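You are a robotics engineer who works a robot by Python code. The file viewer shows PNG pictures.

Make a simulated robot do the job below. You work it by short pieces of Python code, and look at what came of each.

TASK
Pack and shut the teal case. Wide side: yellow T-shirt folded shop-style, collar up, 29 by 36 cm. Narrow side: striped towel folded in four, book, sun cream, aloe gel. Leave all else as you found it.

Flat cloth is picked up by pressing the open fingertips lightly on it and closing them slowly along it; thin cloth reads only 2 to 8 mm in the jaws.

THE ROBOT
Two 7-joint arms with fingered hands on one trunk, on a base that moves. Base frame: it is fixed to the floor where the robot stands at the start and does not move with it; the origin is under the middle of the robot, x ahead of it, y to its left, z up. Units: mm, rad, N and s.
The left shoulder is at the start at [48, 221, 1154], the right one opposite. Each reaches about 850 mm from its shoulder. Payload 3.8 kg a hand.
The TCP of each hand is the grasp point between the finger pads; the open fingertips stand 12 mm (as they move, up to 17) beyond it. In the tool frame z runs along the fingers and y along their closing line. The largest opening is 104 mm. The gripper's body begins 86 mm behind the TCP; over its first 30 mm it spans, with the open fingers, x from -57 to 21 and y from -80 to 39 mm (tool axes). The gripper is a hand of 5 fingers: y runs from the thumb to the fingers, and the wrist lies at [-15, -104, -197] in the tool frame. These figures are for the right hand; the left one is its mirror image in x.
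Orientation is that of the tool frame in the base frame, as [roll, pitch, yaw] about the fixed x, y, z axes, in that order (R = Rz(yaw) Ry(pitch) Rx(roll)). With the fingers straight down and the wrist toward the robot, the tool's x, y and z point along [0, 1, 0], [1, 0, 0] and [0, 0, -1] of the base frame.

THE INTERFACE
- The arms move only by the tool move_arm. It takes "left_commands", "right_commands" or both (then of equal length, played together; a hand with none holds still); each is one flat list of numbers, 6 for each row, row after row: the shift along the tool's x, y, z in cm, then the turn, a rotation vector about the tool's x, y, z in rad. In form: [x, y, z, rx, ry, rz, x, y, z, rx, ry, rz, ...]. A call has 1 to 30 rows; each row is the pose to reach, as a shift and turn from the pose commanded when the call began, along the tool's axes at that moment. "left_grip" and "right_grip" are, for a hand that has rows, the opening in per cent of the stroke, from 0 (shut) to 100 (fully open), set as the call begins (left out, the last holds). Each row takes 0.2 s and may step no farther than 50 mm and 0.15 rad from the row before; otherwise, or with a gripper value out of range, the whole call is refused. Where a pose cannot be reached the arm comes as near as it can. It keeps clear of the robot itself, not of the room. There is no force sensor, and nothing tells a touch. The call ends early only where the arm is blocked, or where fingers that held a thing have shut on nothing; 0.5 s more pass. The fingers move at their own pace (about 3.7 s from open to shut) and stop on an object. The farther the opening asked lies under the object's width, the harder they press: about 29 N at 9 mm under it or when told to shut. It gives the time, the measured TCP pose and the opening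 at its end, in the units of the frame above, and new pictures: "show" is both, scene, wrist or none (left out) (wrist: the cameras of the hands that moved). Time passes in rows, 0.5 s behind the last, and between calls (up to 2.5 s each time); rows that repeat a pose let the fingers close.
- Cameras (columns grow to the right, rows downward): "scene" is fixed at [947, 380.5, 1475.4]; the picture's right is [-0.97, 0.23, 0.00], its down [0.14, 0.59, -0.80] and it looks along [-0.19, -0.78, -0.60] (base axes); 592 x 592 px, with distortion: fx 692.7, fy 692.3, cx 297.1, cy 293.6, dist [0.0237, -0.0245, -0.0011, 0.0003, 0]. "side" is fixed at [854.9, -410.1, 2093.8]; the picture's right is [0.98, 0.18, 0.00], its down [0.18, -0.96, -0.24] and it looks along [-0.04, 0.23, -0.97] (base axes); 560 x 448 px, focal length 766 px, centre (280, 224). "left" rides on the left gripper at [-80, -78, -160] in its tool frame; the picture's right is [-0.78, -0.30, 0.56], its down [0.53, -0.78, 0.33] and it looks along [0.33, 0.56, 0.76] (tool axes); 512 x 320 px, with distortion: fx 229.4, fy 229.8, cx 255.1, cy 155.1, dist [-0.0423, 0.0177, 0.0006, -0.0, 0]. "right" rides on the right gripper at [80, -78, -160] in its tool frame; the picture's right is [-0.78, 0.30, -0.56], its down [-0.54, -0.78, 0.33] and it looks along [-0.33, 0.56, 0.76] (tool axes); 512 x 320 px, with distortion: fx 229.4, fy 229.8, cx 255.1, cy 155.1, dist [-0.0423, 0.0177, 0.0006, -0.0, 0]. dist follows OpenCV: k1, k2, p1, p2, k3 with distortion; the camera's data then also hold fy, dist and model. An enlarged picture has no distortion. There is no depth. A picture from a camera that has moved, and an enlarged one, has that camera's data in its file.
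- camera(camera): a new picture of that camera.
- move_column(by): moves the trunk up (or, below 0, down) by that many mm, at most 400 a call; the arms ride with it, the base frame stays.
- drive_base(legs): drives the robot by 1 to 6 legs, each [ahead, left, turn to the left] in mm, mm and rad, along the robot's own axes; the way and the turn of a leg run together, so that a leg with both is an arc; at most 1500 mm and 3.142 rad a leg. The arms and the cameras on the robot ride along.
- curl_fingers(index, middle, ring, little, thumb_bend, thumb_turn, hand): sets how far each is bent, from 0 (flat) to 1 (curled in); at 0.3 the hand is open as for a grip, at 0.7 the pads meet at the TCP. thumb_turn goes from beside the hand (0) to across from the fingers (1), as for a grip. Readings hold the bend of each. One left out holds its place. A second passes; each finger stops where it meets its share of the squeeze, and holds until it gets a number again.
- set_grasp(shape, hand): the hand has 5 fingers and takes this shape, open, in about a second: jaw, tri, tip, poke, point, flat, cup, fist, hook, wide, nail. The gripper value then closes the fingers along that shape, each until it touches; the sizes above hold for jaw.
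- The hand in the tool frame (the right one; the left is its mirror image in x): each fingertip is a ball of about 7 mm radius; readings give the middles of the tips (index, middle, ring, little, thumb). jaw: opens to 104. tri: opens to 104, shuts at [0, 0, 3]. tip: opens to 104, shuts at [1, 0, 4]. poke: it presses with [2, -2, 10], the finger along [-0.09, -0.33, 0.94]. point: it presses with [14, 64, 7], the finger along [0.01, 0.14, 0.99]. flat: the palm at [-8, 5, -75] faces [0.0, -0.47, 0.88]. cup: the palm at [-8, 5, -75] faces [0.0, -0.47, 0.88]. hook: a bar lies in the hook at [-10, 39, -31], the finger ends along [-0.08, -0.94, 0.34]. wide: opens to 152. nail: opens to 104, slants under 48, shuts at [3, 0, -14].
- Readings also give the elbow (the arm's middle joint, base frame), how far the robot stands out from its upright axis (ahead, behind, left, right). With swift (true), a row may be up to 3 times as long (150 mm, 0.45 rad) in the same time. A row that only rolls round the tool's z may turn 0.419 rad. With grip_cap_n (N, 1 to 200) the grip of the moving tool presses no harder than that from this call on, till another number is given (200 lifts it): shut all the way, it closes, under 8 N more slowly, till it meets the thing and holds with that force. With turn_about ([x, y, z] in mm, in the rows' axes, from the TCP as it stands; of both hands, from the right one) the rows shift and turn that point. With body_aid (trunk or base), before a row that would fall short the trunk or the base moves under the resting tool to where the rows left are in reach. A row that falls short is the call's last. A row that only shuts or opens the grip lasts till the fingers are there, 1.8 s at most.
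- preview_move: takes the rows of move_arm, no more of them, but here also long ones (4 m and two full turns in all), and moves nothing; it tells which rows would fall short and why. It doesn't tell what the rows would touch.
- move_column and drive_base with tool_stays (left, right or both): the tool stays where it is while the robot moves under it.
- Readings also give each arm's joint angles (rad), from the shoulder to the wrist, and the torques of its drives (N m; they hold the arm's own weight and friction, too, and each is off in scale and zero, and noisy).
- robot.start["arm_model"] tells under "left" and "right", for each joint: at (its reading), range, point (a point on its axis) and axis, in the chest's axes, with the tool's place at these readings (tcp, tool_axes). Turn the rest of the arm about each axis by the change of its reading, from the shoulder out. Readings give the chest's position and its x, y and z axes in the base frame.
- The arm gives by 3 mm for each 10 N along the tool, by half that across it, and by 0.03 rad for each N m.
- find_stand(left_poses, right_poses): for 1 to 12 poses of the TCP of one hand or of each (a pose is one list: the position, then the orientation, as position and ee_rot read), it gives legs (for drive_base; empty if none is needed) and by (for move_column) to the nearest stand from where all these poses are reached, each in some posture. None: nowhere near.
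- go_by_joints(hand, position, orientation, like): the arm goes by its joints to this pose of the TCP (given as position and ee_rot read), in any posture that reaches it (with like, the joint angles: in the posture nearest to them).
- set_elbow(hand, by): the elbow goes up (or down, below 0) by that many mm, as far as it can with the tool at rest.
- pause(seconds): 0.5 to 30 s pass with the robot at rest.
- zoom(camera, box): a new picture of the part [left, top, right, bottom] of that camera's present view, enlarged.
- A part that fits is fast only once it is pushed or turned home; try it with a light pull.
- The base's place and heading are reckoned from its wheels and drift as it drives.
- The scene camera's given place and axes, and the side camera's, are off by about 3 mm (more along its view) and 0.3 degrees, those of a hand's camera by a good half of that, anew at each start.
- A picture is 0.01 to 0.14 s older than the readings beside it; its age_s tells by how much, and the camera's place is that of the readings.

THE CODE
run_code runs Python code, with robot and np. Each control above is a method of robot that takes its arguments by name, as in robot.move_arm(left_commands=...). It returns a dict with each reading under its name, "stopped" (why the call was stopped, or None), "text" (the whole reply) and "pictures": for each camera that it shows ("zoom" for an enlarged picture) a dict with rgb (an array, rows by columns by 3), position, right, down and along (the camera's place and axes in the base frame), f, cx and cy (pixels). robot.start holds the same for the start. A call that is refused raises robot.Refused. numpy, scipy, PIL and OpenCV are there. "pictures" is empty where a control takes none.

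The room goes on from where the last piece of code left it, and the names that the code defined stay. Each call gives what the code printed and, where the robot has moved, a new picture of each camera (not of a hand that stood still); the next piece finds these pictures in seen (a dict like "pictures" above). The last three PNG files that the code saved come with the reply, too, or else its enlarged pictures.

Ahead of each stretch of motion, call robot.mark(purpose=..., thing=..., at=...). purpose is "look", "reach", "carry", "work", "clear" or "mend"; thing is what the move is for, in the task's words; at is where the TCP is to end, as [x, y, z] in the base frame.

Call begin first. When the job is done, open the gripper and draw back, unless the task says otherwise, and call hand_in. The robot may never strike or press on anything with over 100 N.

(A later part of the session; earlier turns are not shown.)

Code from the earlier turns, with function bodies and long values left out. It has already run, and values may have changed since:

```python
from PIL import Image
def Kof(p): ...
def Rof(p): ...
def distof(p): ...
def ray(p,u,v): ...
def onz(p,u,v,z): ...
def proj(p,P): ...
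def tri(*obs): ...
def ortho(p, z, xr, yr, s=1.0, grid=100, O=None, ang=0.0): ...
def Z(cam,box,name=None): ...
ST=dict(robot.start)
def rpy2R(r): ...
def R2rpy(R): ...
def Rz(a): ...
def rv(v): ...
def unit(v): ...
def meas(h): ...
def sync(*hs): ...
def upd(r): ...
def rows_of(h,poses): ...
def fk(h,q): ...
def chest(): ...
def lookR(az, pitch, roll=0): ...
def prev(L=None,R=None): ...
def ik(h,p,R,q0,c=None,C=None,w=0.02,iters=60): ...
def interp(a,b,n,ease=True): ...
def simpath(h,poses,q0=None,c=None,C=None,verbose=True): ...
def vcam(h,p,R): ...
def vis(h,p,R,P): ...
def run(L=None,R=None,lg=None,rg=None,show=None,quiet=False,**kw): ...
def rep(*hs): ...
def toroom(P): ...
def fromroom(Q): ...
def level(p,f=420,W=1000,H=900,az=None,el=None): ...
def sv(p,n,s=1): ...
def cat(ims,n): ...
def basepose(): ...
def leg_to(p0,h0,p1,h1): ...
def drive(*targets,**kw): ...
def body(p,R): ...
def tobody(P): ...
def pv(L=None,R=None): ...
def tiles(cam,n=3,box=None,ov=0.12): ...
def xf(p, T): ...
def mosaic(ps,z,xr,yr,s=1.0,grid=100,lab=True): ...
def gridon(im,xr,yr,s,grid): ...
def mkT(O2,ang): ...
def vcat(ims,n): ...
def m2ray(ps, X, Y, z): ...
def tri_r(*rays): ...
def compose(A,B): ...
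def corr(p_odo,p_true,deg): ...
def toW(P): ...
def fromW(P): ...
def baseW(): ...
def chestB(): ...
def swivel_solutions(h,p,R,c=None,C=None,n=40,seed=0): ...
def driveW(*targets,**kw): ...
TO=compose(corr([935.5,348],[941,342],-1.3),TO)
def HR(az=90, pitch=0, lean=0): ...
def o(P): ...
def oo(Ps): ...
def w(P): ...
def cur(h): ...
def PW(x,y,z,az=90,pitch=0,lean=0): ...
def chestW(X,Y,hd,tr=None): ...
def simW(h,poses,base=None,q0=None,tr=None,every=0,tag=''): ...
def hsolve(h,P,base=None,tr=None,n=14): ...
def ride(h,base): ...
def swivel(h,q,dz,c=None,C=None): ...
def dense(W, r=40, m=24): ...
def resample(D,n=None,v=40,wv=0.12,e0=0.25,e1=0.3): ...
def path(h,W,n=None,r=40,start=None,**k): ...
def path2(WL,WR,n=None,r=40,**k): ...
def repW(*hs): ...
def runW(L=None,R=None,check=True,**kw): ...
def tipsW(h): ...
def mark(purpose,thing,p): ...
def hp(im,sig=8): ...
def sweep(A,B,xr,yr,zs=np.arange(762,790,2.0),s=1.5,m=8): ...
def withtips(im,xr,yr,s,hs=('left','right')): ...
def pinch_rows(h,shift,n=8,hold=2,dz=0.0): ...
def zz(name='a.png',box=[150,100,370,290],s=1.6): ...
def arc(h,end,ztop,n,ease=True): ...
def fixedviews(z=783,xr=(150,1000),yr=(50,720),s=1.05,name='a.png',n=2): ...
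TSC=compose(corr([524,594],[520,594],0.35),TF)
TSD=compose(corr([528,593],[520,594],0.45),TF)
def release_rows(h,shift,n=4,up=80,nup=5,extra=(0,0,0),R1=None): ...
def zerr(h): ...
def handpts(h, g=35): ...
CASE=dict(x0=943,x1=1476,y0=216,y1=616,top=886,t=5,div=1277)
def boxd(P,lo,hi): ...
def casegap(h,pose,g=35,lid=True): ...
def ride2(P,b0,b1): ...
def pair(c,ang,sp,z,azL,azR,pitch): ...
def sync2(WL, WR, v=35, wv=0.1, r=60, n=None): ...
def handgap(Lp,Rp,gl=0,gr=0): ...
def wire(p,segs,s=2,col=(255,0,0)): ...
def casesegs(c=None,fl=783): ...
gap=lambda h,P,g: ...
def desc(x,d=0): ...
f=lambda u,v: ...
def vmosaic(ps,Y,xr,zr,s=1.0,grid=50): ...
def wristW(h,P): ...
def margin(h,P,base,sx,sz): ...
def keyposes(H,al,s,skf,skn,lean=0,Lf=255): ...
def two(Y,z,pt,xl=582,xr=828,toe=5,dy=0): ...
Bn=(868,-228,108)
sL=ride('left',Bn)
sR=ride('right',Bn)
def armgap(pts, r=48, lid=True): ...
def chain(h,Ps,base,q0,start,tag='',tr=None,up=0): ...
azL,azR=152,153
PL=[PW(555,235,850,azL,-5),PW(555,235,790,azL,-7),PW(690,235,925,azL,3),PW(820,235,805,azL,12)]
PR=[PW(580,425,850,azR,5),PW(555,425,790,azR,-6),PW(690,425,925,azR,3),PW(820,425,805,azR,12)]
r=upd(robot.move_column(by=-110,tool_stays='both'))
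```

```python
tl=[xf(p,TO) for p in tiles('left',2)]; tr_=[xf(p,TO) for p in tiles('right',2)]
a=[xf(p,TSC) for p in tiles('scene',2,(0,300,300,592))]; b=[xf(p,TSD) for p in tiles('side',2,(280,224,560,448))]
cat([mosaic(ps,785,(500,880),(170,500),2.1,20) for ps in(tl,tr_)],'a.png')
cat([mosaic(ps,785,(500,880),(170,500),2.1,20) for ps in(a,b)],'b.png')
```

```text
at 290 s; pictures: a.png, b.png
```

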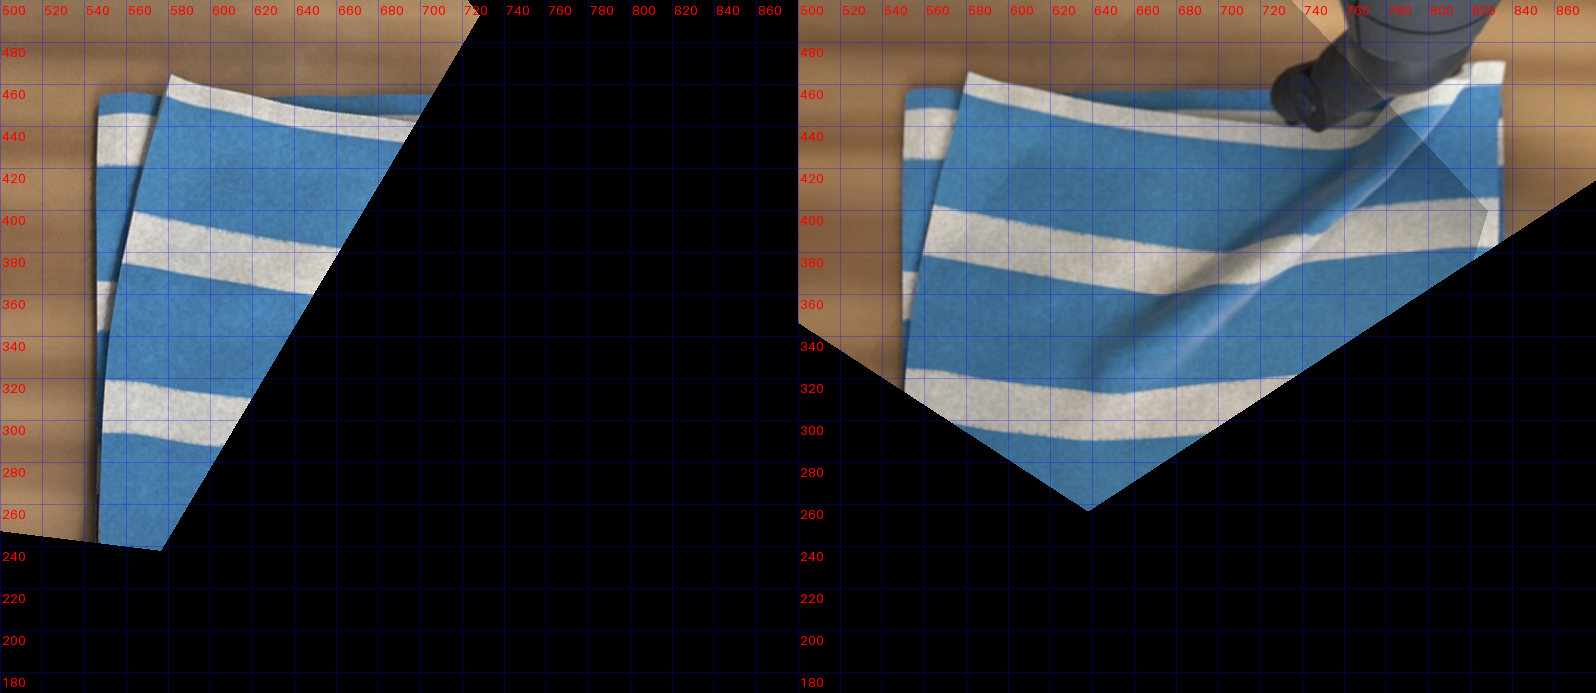

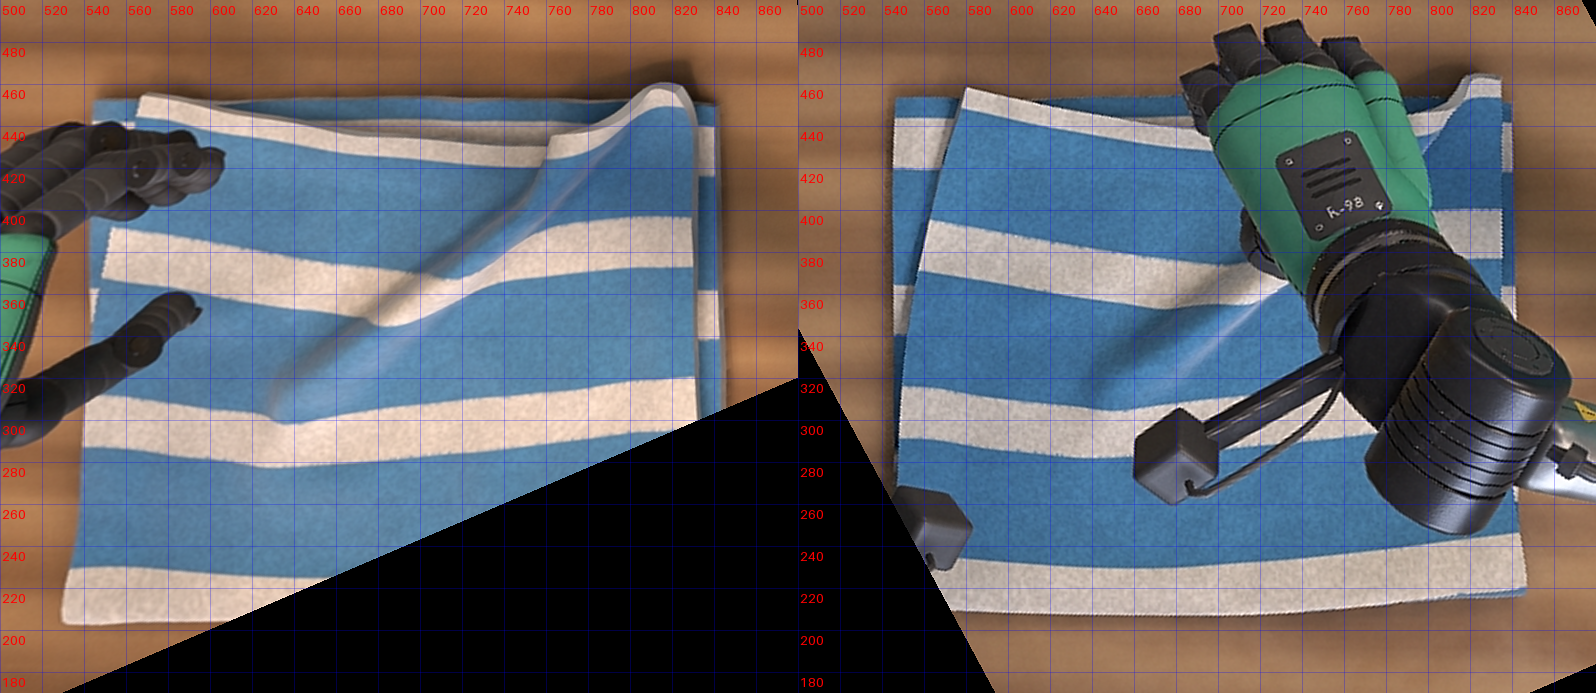

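```python
r=upd(robot.set_elbow(hand='right',by=75)); sync('right'); repW('right')
WL=[PW(470,275,885,125,-6),PW(505,245,850,146,-7),PW(520,243,830,152,-7)]
WR=[PW(645,432,880,130,0),PW(598,428,835,150,7),PW(593,427,798,153,8)]
L,R=sync2(WL,WR,v=32,wv=0.11)
print(len(L),[round(handgap(a,b)) for a,b in zip(L,R)])
sl=simW('left',L); sr=simW('right',R); print([armgap(x[1]) for x in sl[::3]],[armgap(x[1]) for x in sr[::3]])
r=runW(L,R,lg=38,rg=38,show='wrist')
print(tipsW('right')); zz('a.png')
```

```text
right W [691.4 433.2 900.1] err [0. 0. 0.] [0. 0. 0.] w 31.9 q [ 2.45  0.36 -1.83  1.32  1.57 -1.28  0.95] elb [1032.  221. 1078.] t 291.1
11 [28, 25, 21, 17, 13, 7, 3, 0, 1, 6, 12]
 left 10 tcp [520. 243. 830.] q [ 1.91  0.82 -1.26  1.99  1.11 -1.98  1.75] err 0.0 elb [367. -39. 950.] wr [ 583.  192. 1038.]
 right 10 tcp [593. 427. 798.] q [ 2.12  0.34 -1.72  1.26  1.59 -0.74  0.2 ] err 0.1 elb [1016.  245.  991.] wr [716. 381. 979.]
[{'board': 45}, {'board': 43}, {'board': 41}, {'board': 35}] [{}, {}, {}, {'case': 61}]
{"left joints allow a turn about the tool's z of": [4.189, -1.745], "right joints allow a turn about the tool's z of": [1.92, -0.873]}
left W [519.  242.6 829.5] err [-1.  -0.4 -0.5] [0.003 0.005 0.002] w 37.8 q [ 2.05  0.85 -1.4   1.99  1.18 -1.9   1.78] elb [364. -45. 975.] t 293.7
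right W [592.7 426.4 798.5] err [-0.3 -0.6  0.5] [-0.007  0.001  0.003] w 38.7 q [ 2.13  0.33 -1.73  1.26  1.62 -0.74  0.18] elb [1015.  244.  993.] t 293.7
[[566.4 432.9 798.3]
 [573.6 448.2 798.3]
 [580.9 462.8 802. ]
 [588.2 477.6 814.4]
 [617.2 413.8 791.4]]
at 294 s; pictures: scene, right, left, side, a.png
```

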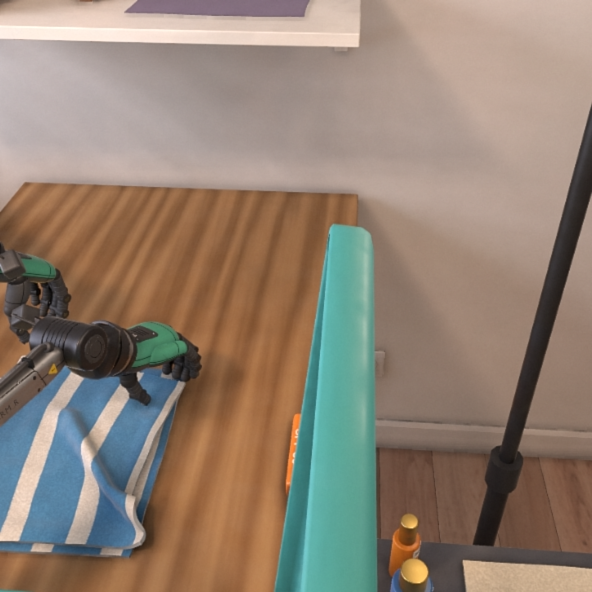

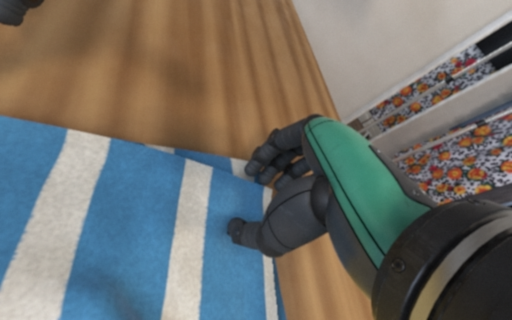

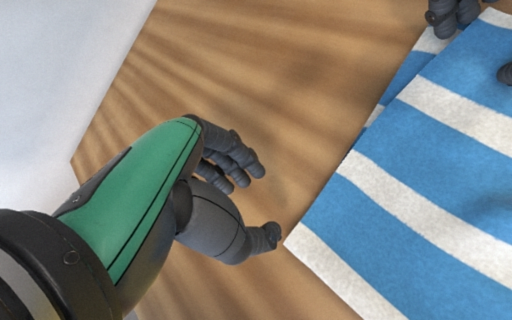

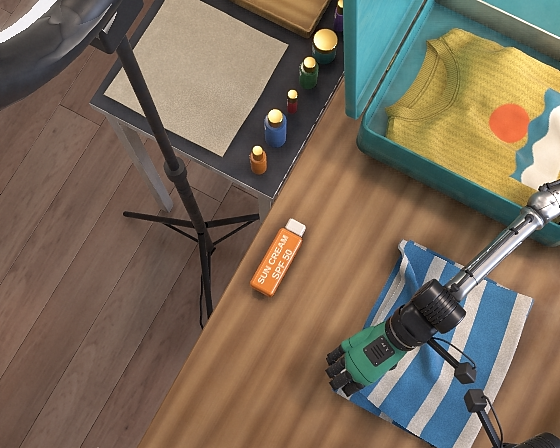

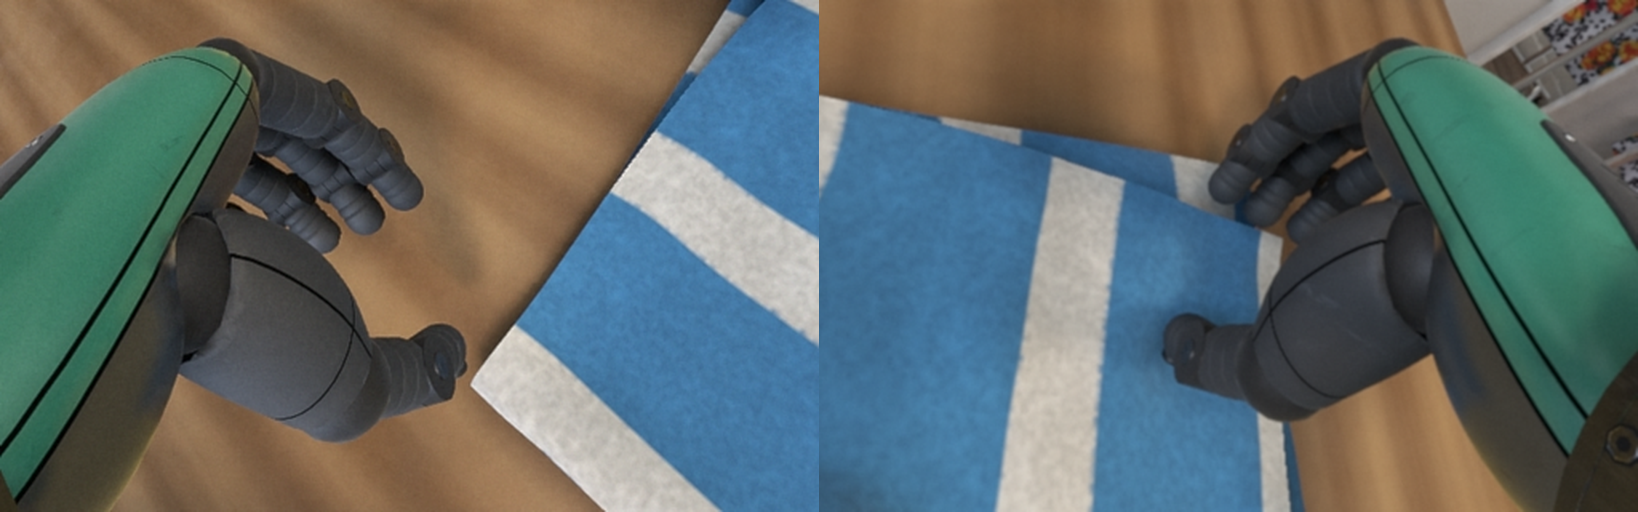

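```python
mark('work','striped towel',(565,424,797))
WR=[PW(592,427,796.5,153,8),PW(565,424,796.5,153,8)]
WL=[PW(524,243,829,152,-7),PW(555,243,822,152,-7)]
L,R=sync2(WL,WR,n=7)
g=[round(handgap(a,b)) for a,b in zip(L,R)]; print(g); assert min(g)>8
r=runW(L,R,show='wrist')
print(tipsW('right'))
tl=[xf(p,TO) for p in tiles('left',2)]; tr_=[xf(p,TO) for p in tiles('right',2)]
a=[xf(p,TSC) for p in tiles('scene',2,(0,300,300,592))]; b=[xf(p,TSD) for p in tiles('side',2,(280,224,560,448))]
cat([withtips(mosaic(ps,790,(500,700),(180,500),3,20),(500,700),(180,500),3) for ps in(tl,tr_)],'a.png')
cat([mosaic(ps,790,(500,880),(170,500),2.1,20) for ps in(a,b)],'b.png')
```

```text
[11, 7, 4, 3, 4, 7, 11]
Traceback (most recent call last):
  File "code116", line 5, in <module>
    g=[round(handgap(a,b)) for a,b in zip(L,R)]; print(g); assert min(g)>8
                                                                  ^^^^^^^^
AssertionError
at 294 s; pictures: none, as the robot has not moved
```

```python
WL=[PW(524,236,829,150,-7),PW(555,237,822,150,-7)]
L,R=sync2(WL,WR,n=7)
g=[round(handgap(a,b)) for a,b in zip(L,R)]; print(g); assert min(g)>8
r=runW(L,R,show='wrist')
print(tipsW('right'))
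def maps(z=790,xr=(500,700),yr=(180,500),s=3,fx=(500,880),fy=(170,500)):
    global tl,tr_,a,b
    tl=[xf(p,TO) for p in tiles('left',2)]; tr_=[xf(p,TO) for p in tiles('right',2)]
    a=[xf(p,TSC) for p in tiles('scene',2,(0,300,300,592))]; b=[xf(p,TSD) for p in tiles('side',2,(280,224,560,448))]
    cat([withtips(mosaic(ps,z,xr,yr,s,20),xr,yr,s) for ps in(tl,tr_)],'a.png')
    cat([mosaic(ps,z,fx,fy,2.1,20) for ps in(a,b)],'b.png')
maps()
```

```text
[12, 12, 9, 6, 4, 8, 13]
Traceback (most recent call last):
  File "code117", line 3, in <module>
    g=[round(handgap(a,b)) for a,b in zip(L,R)]; print(g); assert min(g)>8
                                                                  ^^^^^^^^
AssertionError
at 294 s; pictures: none, as the robot has not moved
```

```python
def handgap2(Lp,Rp,gl=0,gr=0):
    A=handpts('left',gl);B=handpts('right',gr); PA=Lp[0]+A[:,:3]@Lp[1].T; PB=Rp[0]+B[:,:3]@Rp[1].T
    D=(np.linalg.norm(PA[:,None]-PB[None],axis=2)-A[:,3][:,None]-B[:,3][None]); i,j=np.unravel_index(D.argmin(),D.shape); return round(D.min()),int(i),int(j),PA[i].round().tolist(),PB[j].round().tolist()
for x,y in zip(L,R): print(handgap2(x,y))
for WL_ in ([PW(520,225,829,146,-7),PW(555,232,822,146,-7)],[PW(522,232,835,148,-7,-4),PW(555,236,828,148,-7,-4)]):
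    L_,R_=sync2(WL_,WR,n=7); print([round(handgap(a,b)) for a,b in zip(L_,R_)])
```

```text
(12, 26, 26, [619.0, 291.0, 1007.0], [644.0, 298.0, 952.0])
(12, 26, 26, [622.0, 285.0, 1006.0], [644.0, 298.0, 951.0])
(9, 26, 26, [626.0, 285.0, 1005.0], [642.0, 297.0, 951.0])
(6, 26, 26, [632.0, 285.0, 1004.0], [637.0, 297.0, 951.0])
(4, 26, 26, [639.0, 285.0, 1002.0], [630.0, 296.0, 951.0])
(8, 26, 26, [648.0, 286.0, 1000.0], [622.0, 295.0, 951.0])
(13, 26, 26, [654.0, 286.0, 999.0], [616.0, 295.0, 951.0])
[13, 15, 18, 17, 11, 12, 18]
[17, 25, 29, 28, 23, 20, 23]
at 294 s; pictures: none, as the robot has not moved
```

```python
L,R=sync2([PW(522,232,833,148,-7,-4),PW(555,236,826,148,-7,-4)],WR,n=7)
g=[round(handgap(a,b)) for a,b in zip(L,R)]; print(g); assert min(g)>8
r=runW(L,R,show='wrist')
print(tipsW('right'))
def maps(z=790,xr=(500,700),yr=(180,500),s=3,fx=(500,880),fy=(170,500)):
    global tl,tr_,fa,fb
    tl=[xf(p,TO) for p in tiles('left',2)]; tr_=[xf(p,TO) for p in tiles('right',2)]
    fa=[xf(p,TSC) for p in tiles('scene',2,(0,300,300,592))]; fb=[xf(p,TSD) for p in tiles('side',2,(280,224,560,448))]
    cat([withtips(mosaic(ps,z,xr,yr,s,20),xr,yr,s) for ps in(tl,tr_)],'a.png')
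    cat([mosaic(ps,z,fx,fy,2.1,20) for ps in(fa,fb)],'b.png')
maps()
```

```text
[17, 24, 28, 26, 21, 18, 21]
{"left joints allow a turn about the tool's z of": [4.363, -1.745], "right joints allow a turn about the tool's z of": [1.745, -0.698]}
left W [554.2 235.8 825.9] err [-0.8 -0.2 -0.1] [-0.002 -0.001  0.001] w 37.8 q [ 2.01  0.84 -1.37  2.09  1.18 -1.87  1.85] elb [364. -44. 969.] t 295.6
right W [566.  423.2 797. ] err [ 1.  -0.8  0.5] [-0.007 -0.002  0.003] w 40.7 q [ 2.11  0.24 -1.72  1.16  1.61 -0.75  0.18] elb [988. 241. 990.] t 295.6
[[539.7 429.6 796.7]
 [547.  445.  796.7]
 [554.2 459.5 800.5]
 [561.5 474.4 812.9]
 [590.7 410.4 789.7]]
at 296 s; pictures: scene, right, left, side, a.png, b.png
```

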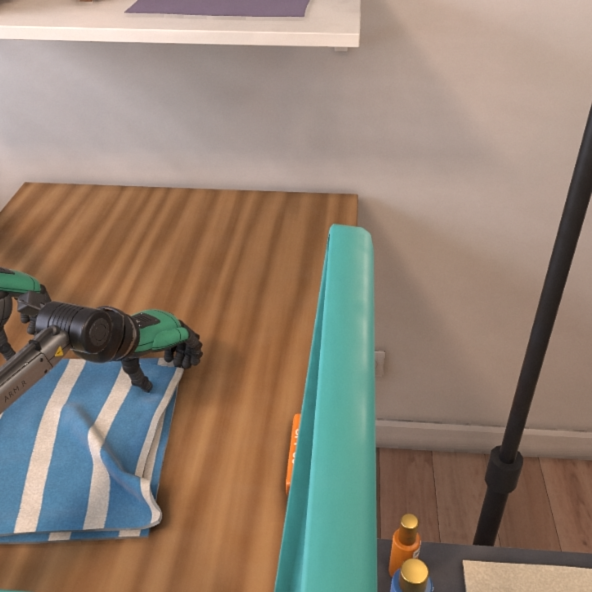

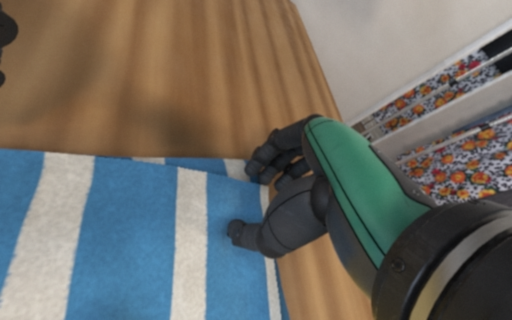

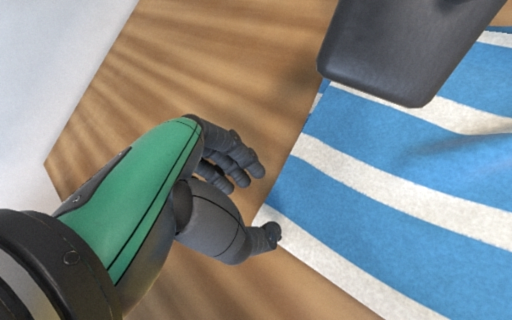

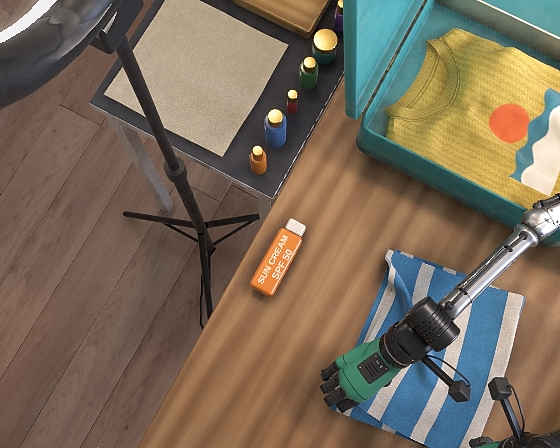

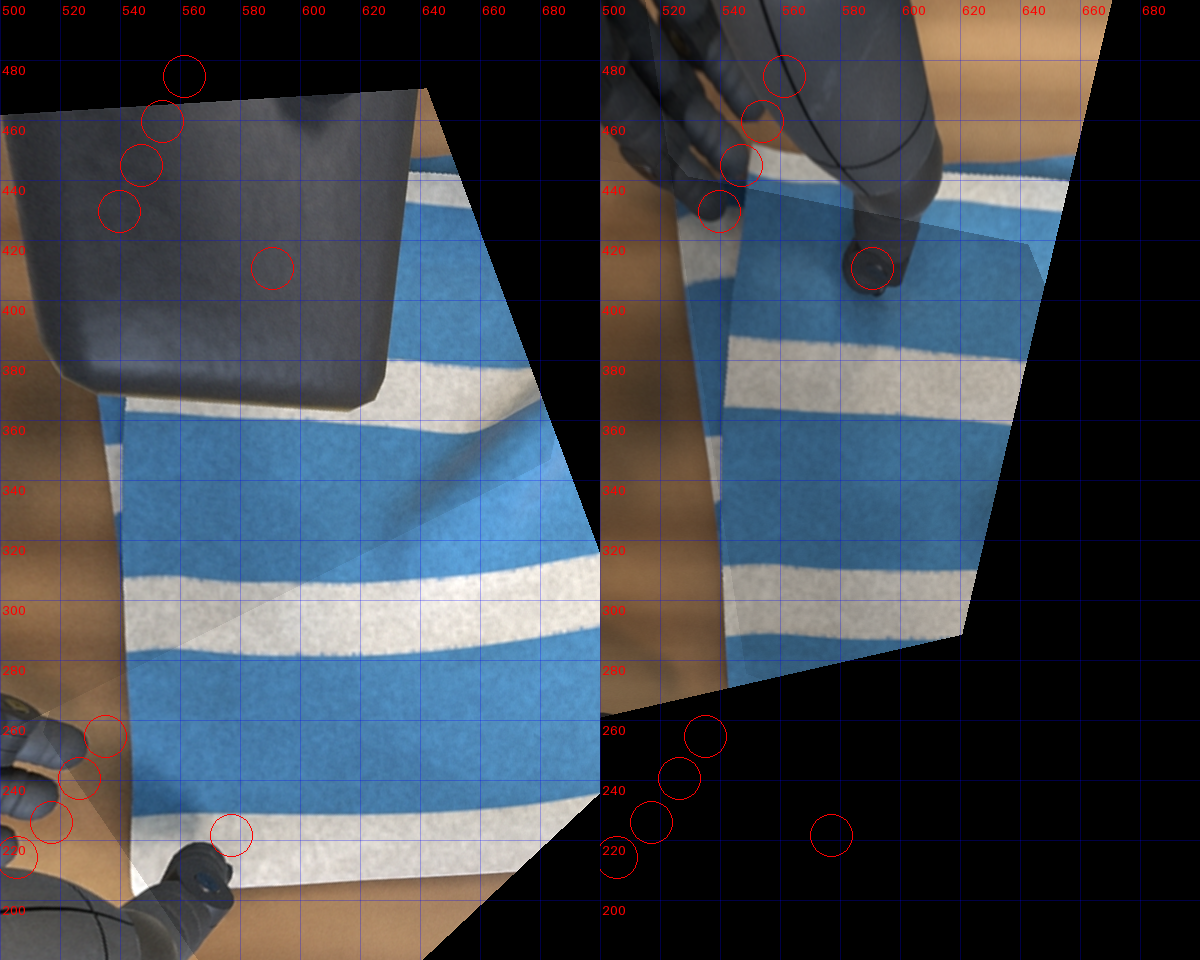

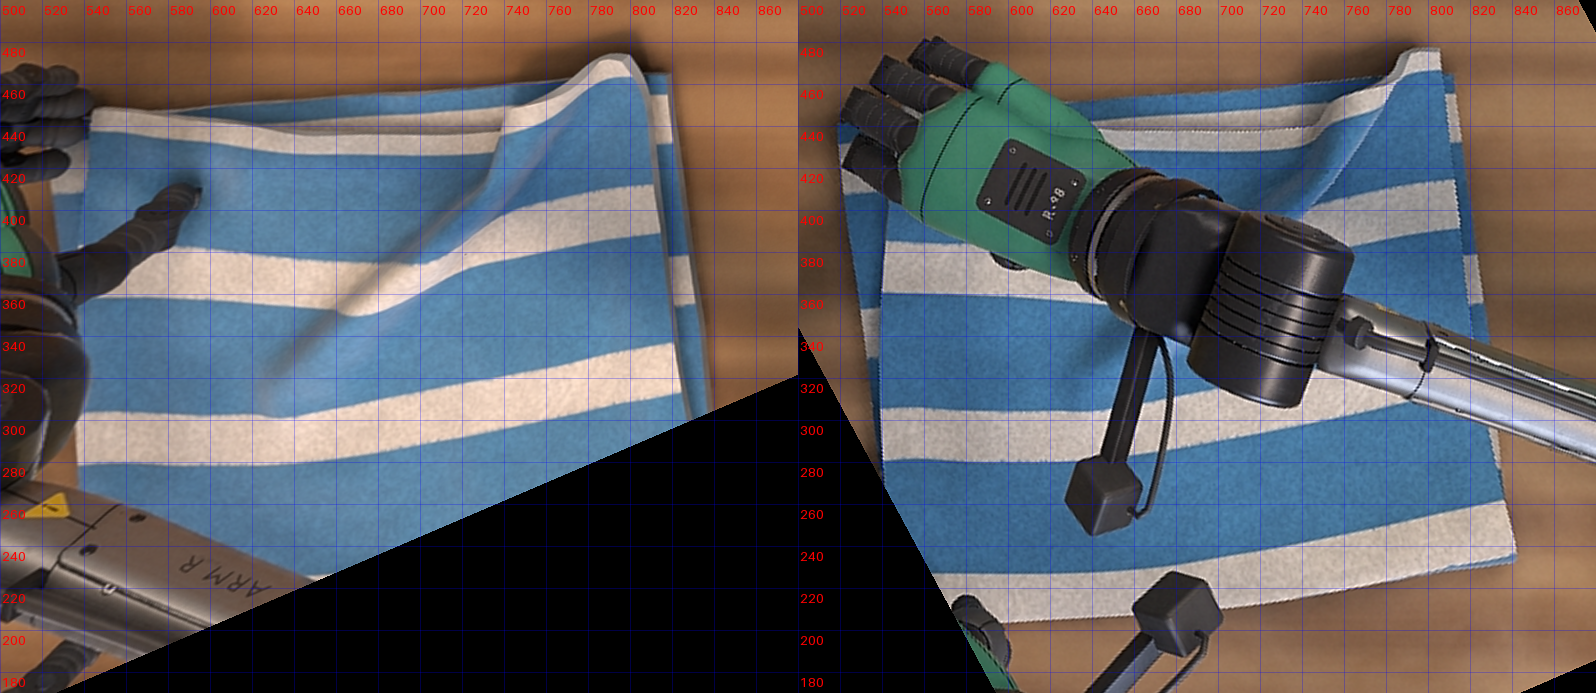

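```python
mark('mend','striped towel',(575,412,794))
def one(h,W,**k):
    o_='right' if h=='left' else 'left'
    L,R=sync2(W,[cur('right')]*len(W),**k) if h=='left' else sync2([cur('left')]*len(W),W,**k)
    g=min(handgap(a,b) for a,b in zip(L,R)); 
    if g<60: print('handgap',round(g))
    assert g>8
    return L if h=='left' else R
R=one('right',[PW(564,423,803,153,5),PW(557,421,802,153,1),PW(557,421,794.5,153,-1)],n=5)
r=runW(None,R,show='wrist'); print(tipsW('right'))
z1=Z('right',[142,100,362,290])
R=pinch_rows('right',-19,8,2)
r=runW(None,R,rg=0,check=False,show='wrist'); print(tipsW('right'))
z2=Z('right',[142,100,362,290])
cat([Image.fromarray(z['rgb']).resize((819,512),Image.LANCZOS) for z in(z1,z2)],'a.png')
```

```text
handgap 18
{"right joints allow a turn about the tool's z of": [1.222, -0.524]}
right W [557.1 420.6 794.5] err [ 0.1 -0.4  0. ] [ 0.002 -0.001  0.004] w 39.9 q [ 2.11  0.08 -1.69  0.92  1.7  -0.94  0.07] elb [942. 229. 990.] t 297.1
[[531.1 426.9 790.1]
 [538.3 442.3 790.3]
 [545.  457.  794.1]
 [550.6 472.7 806.4]
 [582.5 408.3 792.1]]
{"right joints allow a turn about the tool's z of": [1.571, -0.698]}
right W [574.1 411.8 795.2] err [ 0.2 -0.6  0.7] [0.003 0.001 0.002] w 0.0 q [ 2.12  0.17 -1.7   1.07  1.67 -0.93  0.14] elb [968. 236. 994.] t 299.6
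[[565.3 409.7 790. ]
 [573.2 419.7 789.8]
 [587.1 437.4 795.2]
 [591.2 451.  806.9]
 [581.1 408.  791.4]]
at 300 s; pictures: scene, right, side, a.png
```

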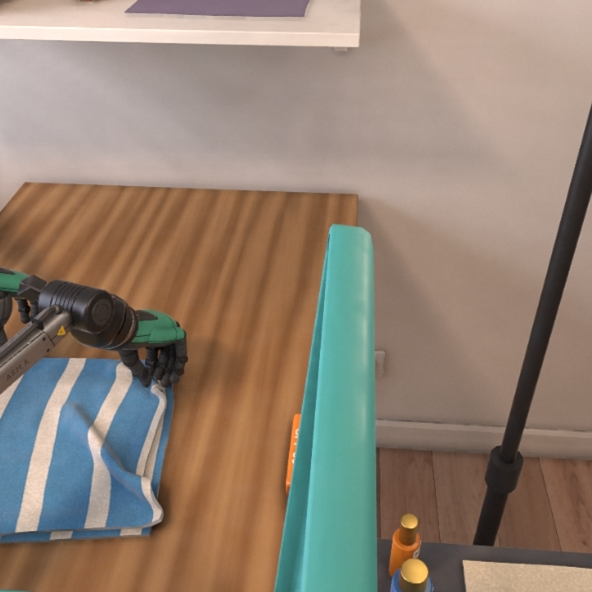

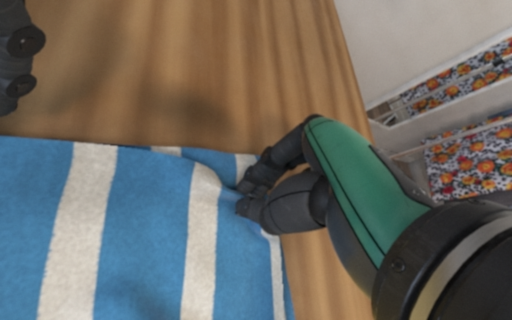

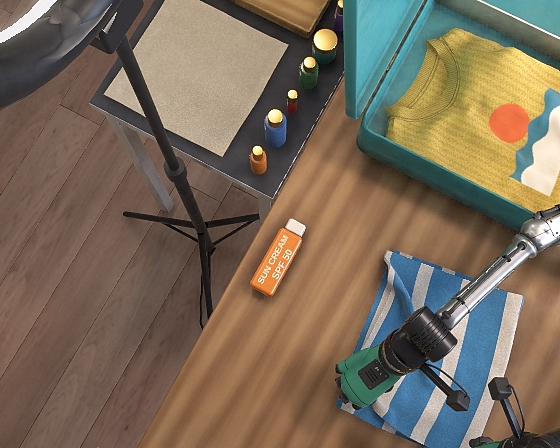

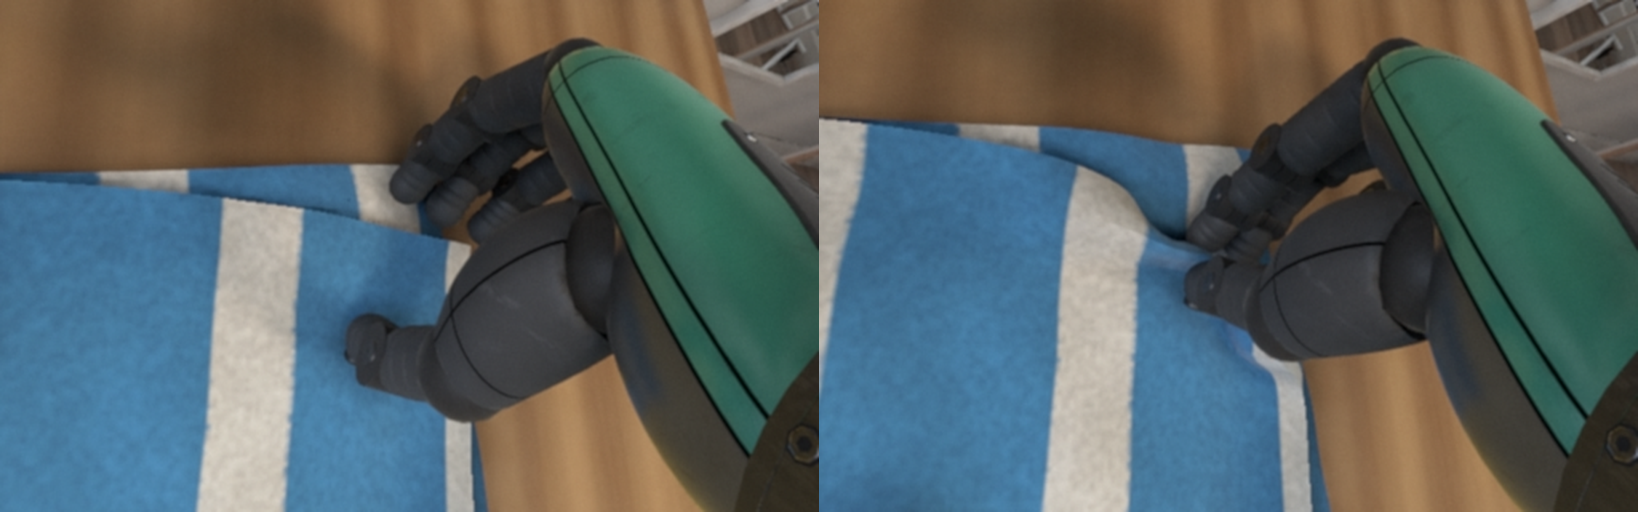

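```python
R=one('right',[PW(573,408,820,153,0),PW(567,397,858,153,2)],n=5)
r=runW(None,R,show='wrist')
maps(790,(500,760),(280,500),3)
```

```text
handgap -3
Traceback (most recent call last):
  File "code121", line 1, in <module>
    R=one('right',[PW(573,408,820,153,0),PW(567,397,858,153,2)],n=5)
  File "code120", line 7, in one
    assert g>8
           ^^^
AssertionError
at 300 s; pictures: none, as the robot has not moved
```

```python
def both(WL,WR,mg=8,**k):
    L,R=sync2(WL,WR,**k); g=min(handgap(a,b) for a,b in zip(L,R))
    if g<60: print('handgap',round(g))
    assert g>mg
    return L,R
L,R=both([PW(566,228,824,148,-7,-4),PW(572,221,824,148,-7,-4)],[PW(573,408,820,153,0),PW(567,397,858,153,2)],n=5)
r=runW(L,R,show='wrist')
maps(790,(500,760),(280,500),3)
```

```text
handgap 15
{"left joints allow a turn about the tool's z of": [4.538, -1.745], "right joints allow a turn about the tool's z of": [1.571, -0.698]}
left W [570.9 220.9 823.6] err [-1.1 -0.1 -0.4] [-0.003 -0.002  0.002] w 37.8 q [ 2.07  0.84 -1.44  2.15  1.23 -1.86  1.93] elb [365. -44. 982.] t 301.1
right W [567.1 396.1 857. ] err [ 0.1 -0.9 -1. ] [-0.006 -0.005  0.001] w 0.0 q [ 2.22  0.19 -1.67  1.12  1.7  -0.97  0.19] elb [ 974.  231. 1025.] t 301.1
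at 301 s; pictures: scene, right, left, side, a.png, b.png
```

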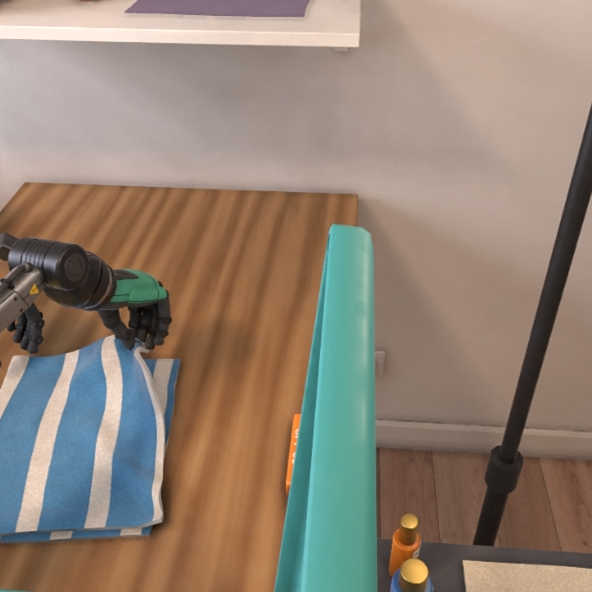

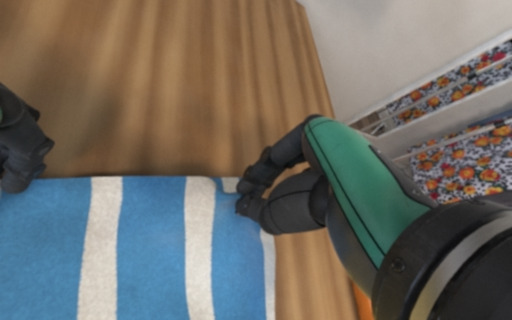

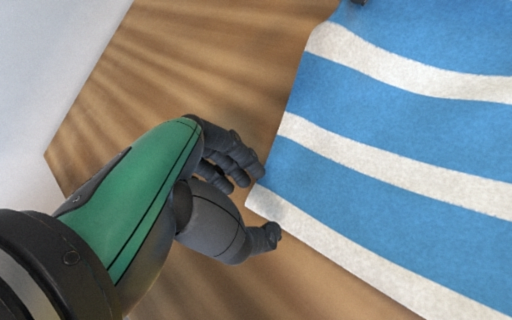

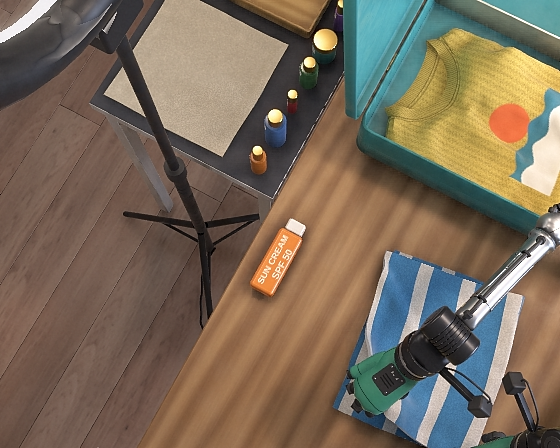

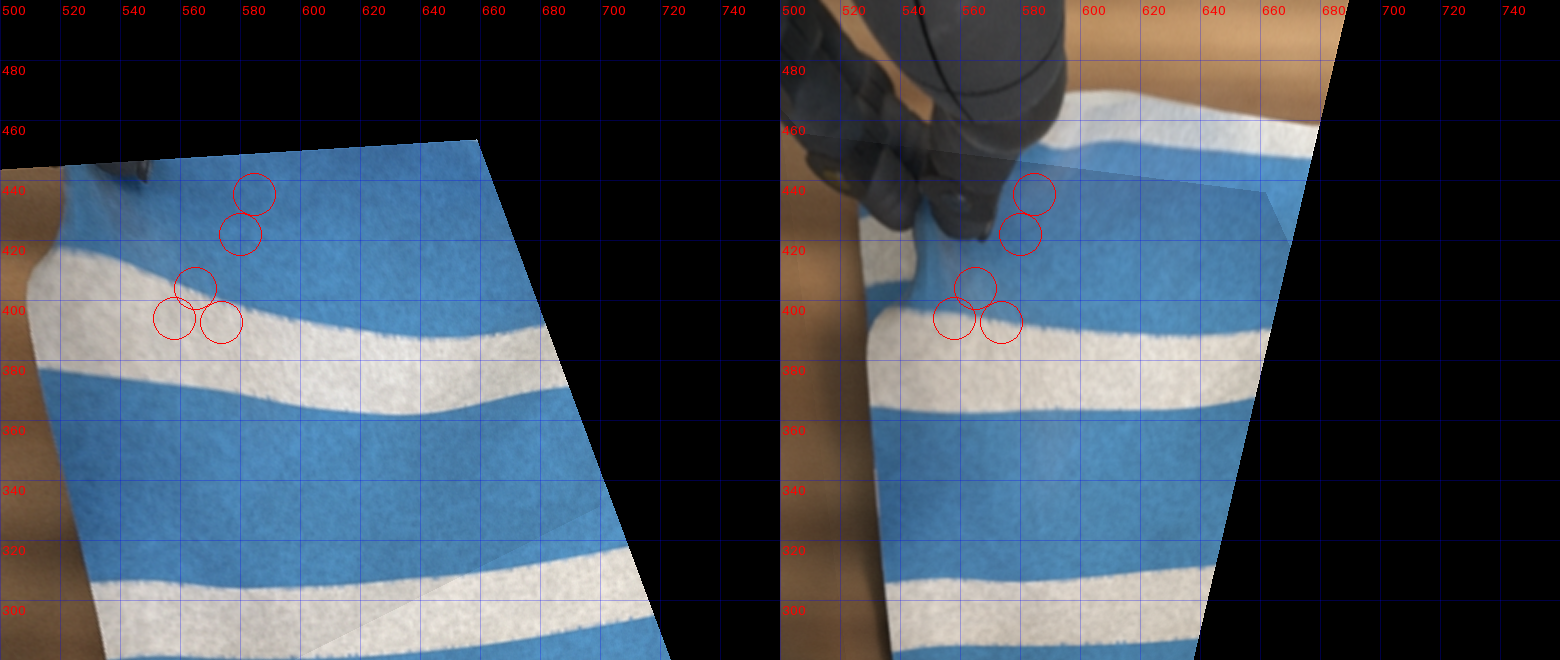

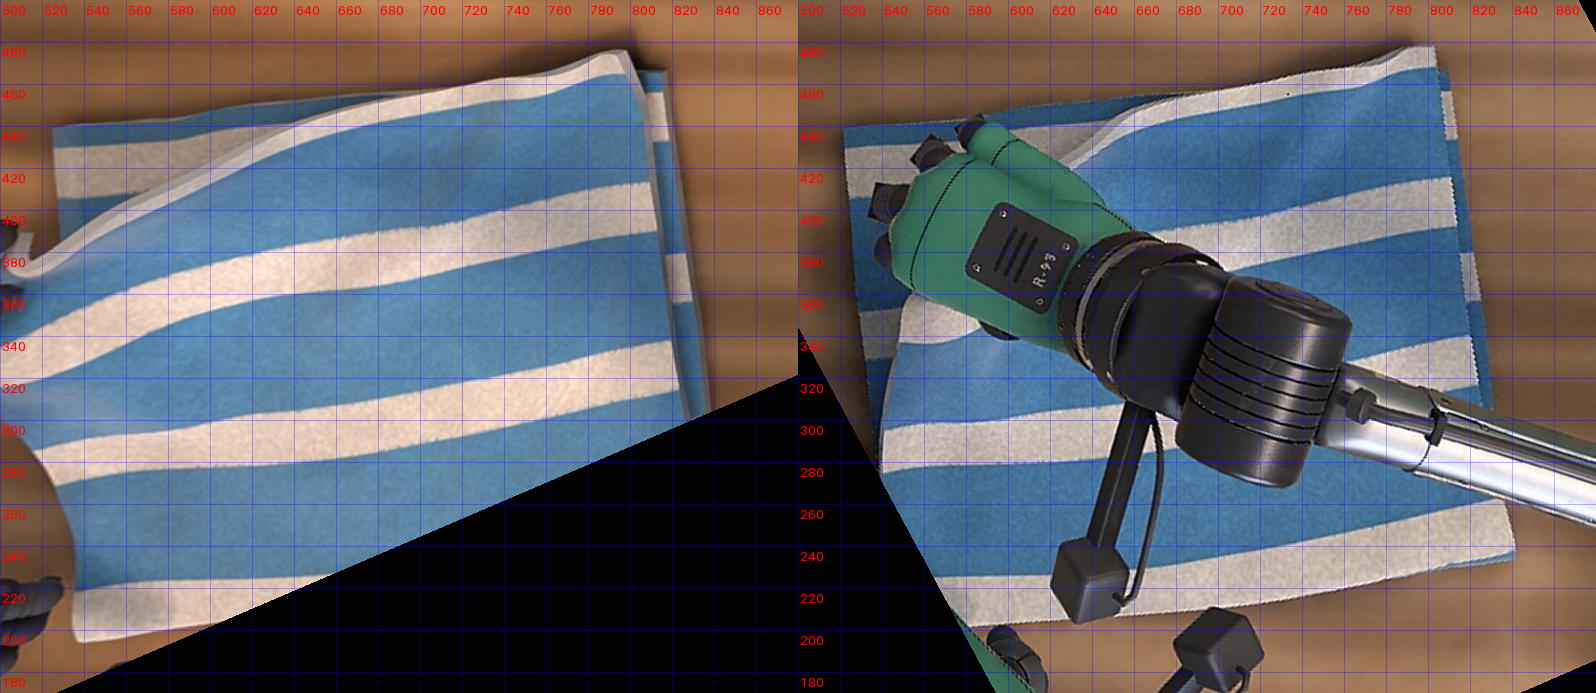

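```python
L,R=both([PW(568,226,824,148,-7,-4),PW(560,234,820,149,-7,-3)],[PW(555,404,825,153,1),PW(549,409,797,153,-1)],n=5)
r=runW(L,R)
R=pinch_rows('right',19,7,1,1.0)
simW('right',R)
r=runW(None,R,rg=38,show='wrist'); print(tipsW('right'))
maps(788,(480,700),(180,480),3)
```

```text
handgap 21
{"left joints allow a turn about the tool's z of": [4.538, -1.745], "right joints allow a turn about the tool's z of": [1.222, -0.524]}
left W [558.7 234.2 819. ] err [-1.3  0.2 -1. ] [ 0.    -0.004 -0.005] w 37.8 q [ 2.06  0.83 -1.44  2.09  1.21 -1.85  1.89] elb [367. -41. 978.] t 302.9
right W [548.9 408.7 796.7] err [-0.1 -0.3 -0.3] [-0.001  0.003  0.004] w 0.0 q [ 2.12  0.07 -1.71  0.95  1.7  -0.93  0.11] elb [940. 227. 994.] t 302.9
 right 7 tcp [532. 418. 798.] q [ 2.1  -0.03 -1.69  0.78  1.73 -0.95  0.03] err 0.1 elb [912. 217. 989.] wr [629. 385. 997.]
{"right joints allow a turn about the tool's z of": [1.047, -0.349]}
right W [531.6 417.  797.3] err [-0.5 -0.6 -0.7] [-0.001  0.003  0.004] w 39.5 q [ 2.1  -0.03 -1.68  0.78  1.72 -0.95  0.02] elb [913. 217. 988.] t 304.7
[[505.  423.6 793. ]
 [511.9 439.1 792.8]
 [520.7 452.9 796.3]
 [525.1 468.2 809. ]
 [556.6 404.6 794.3]]
at 305 s; pictures: scene, right, left, side, a.png, b.png
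```

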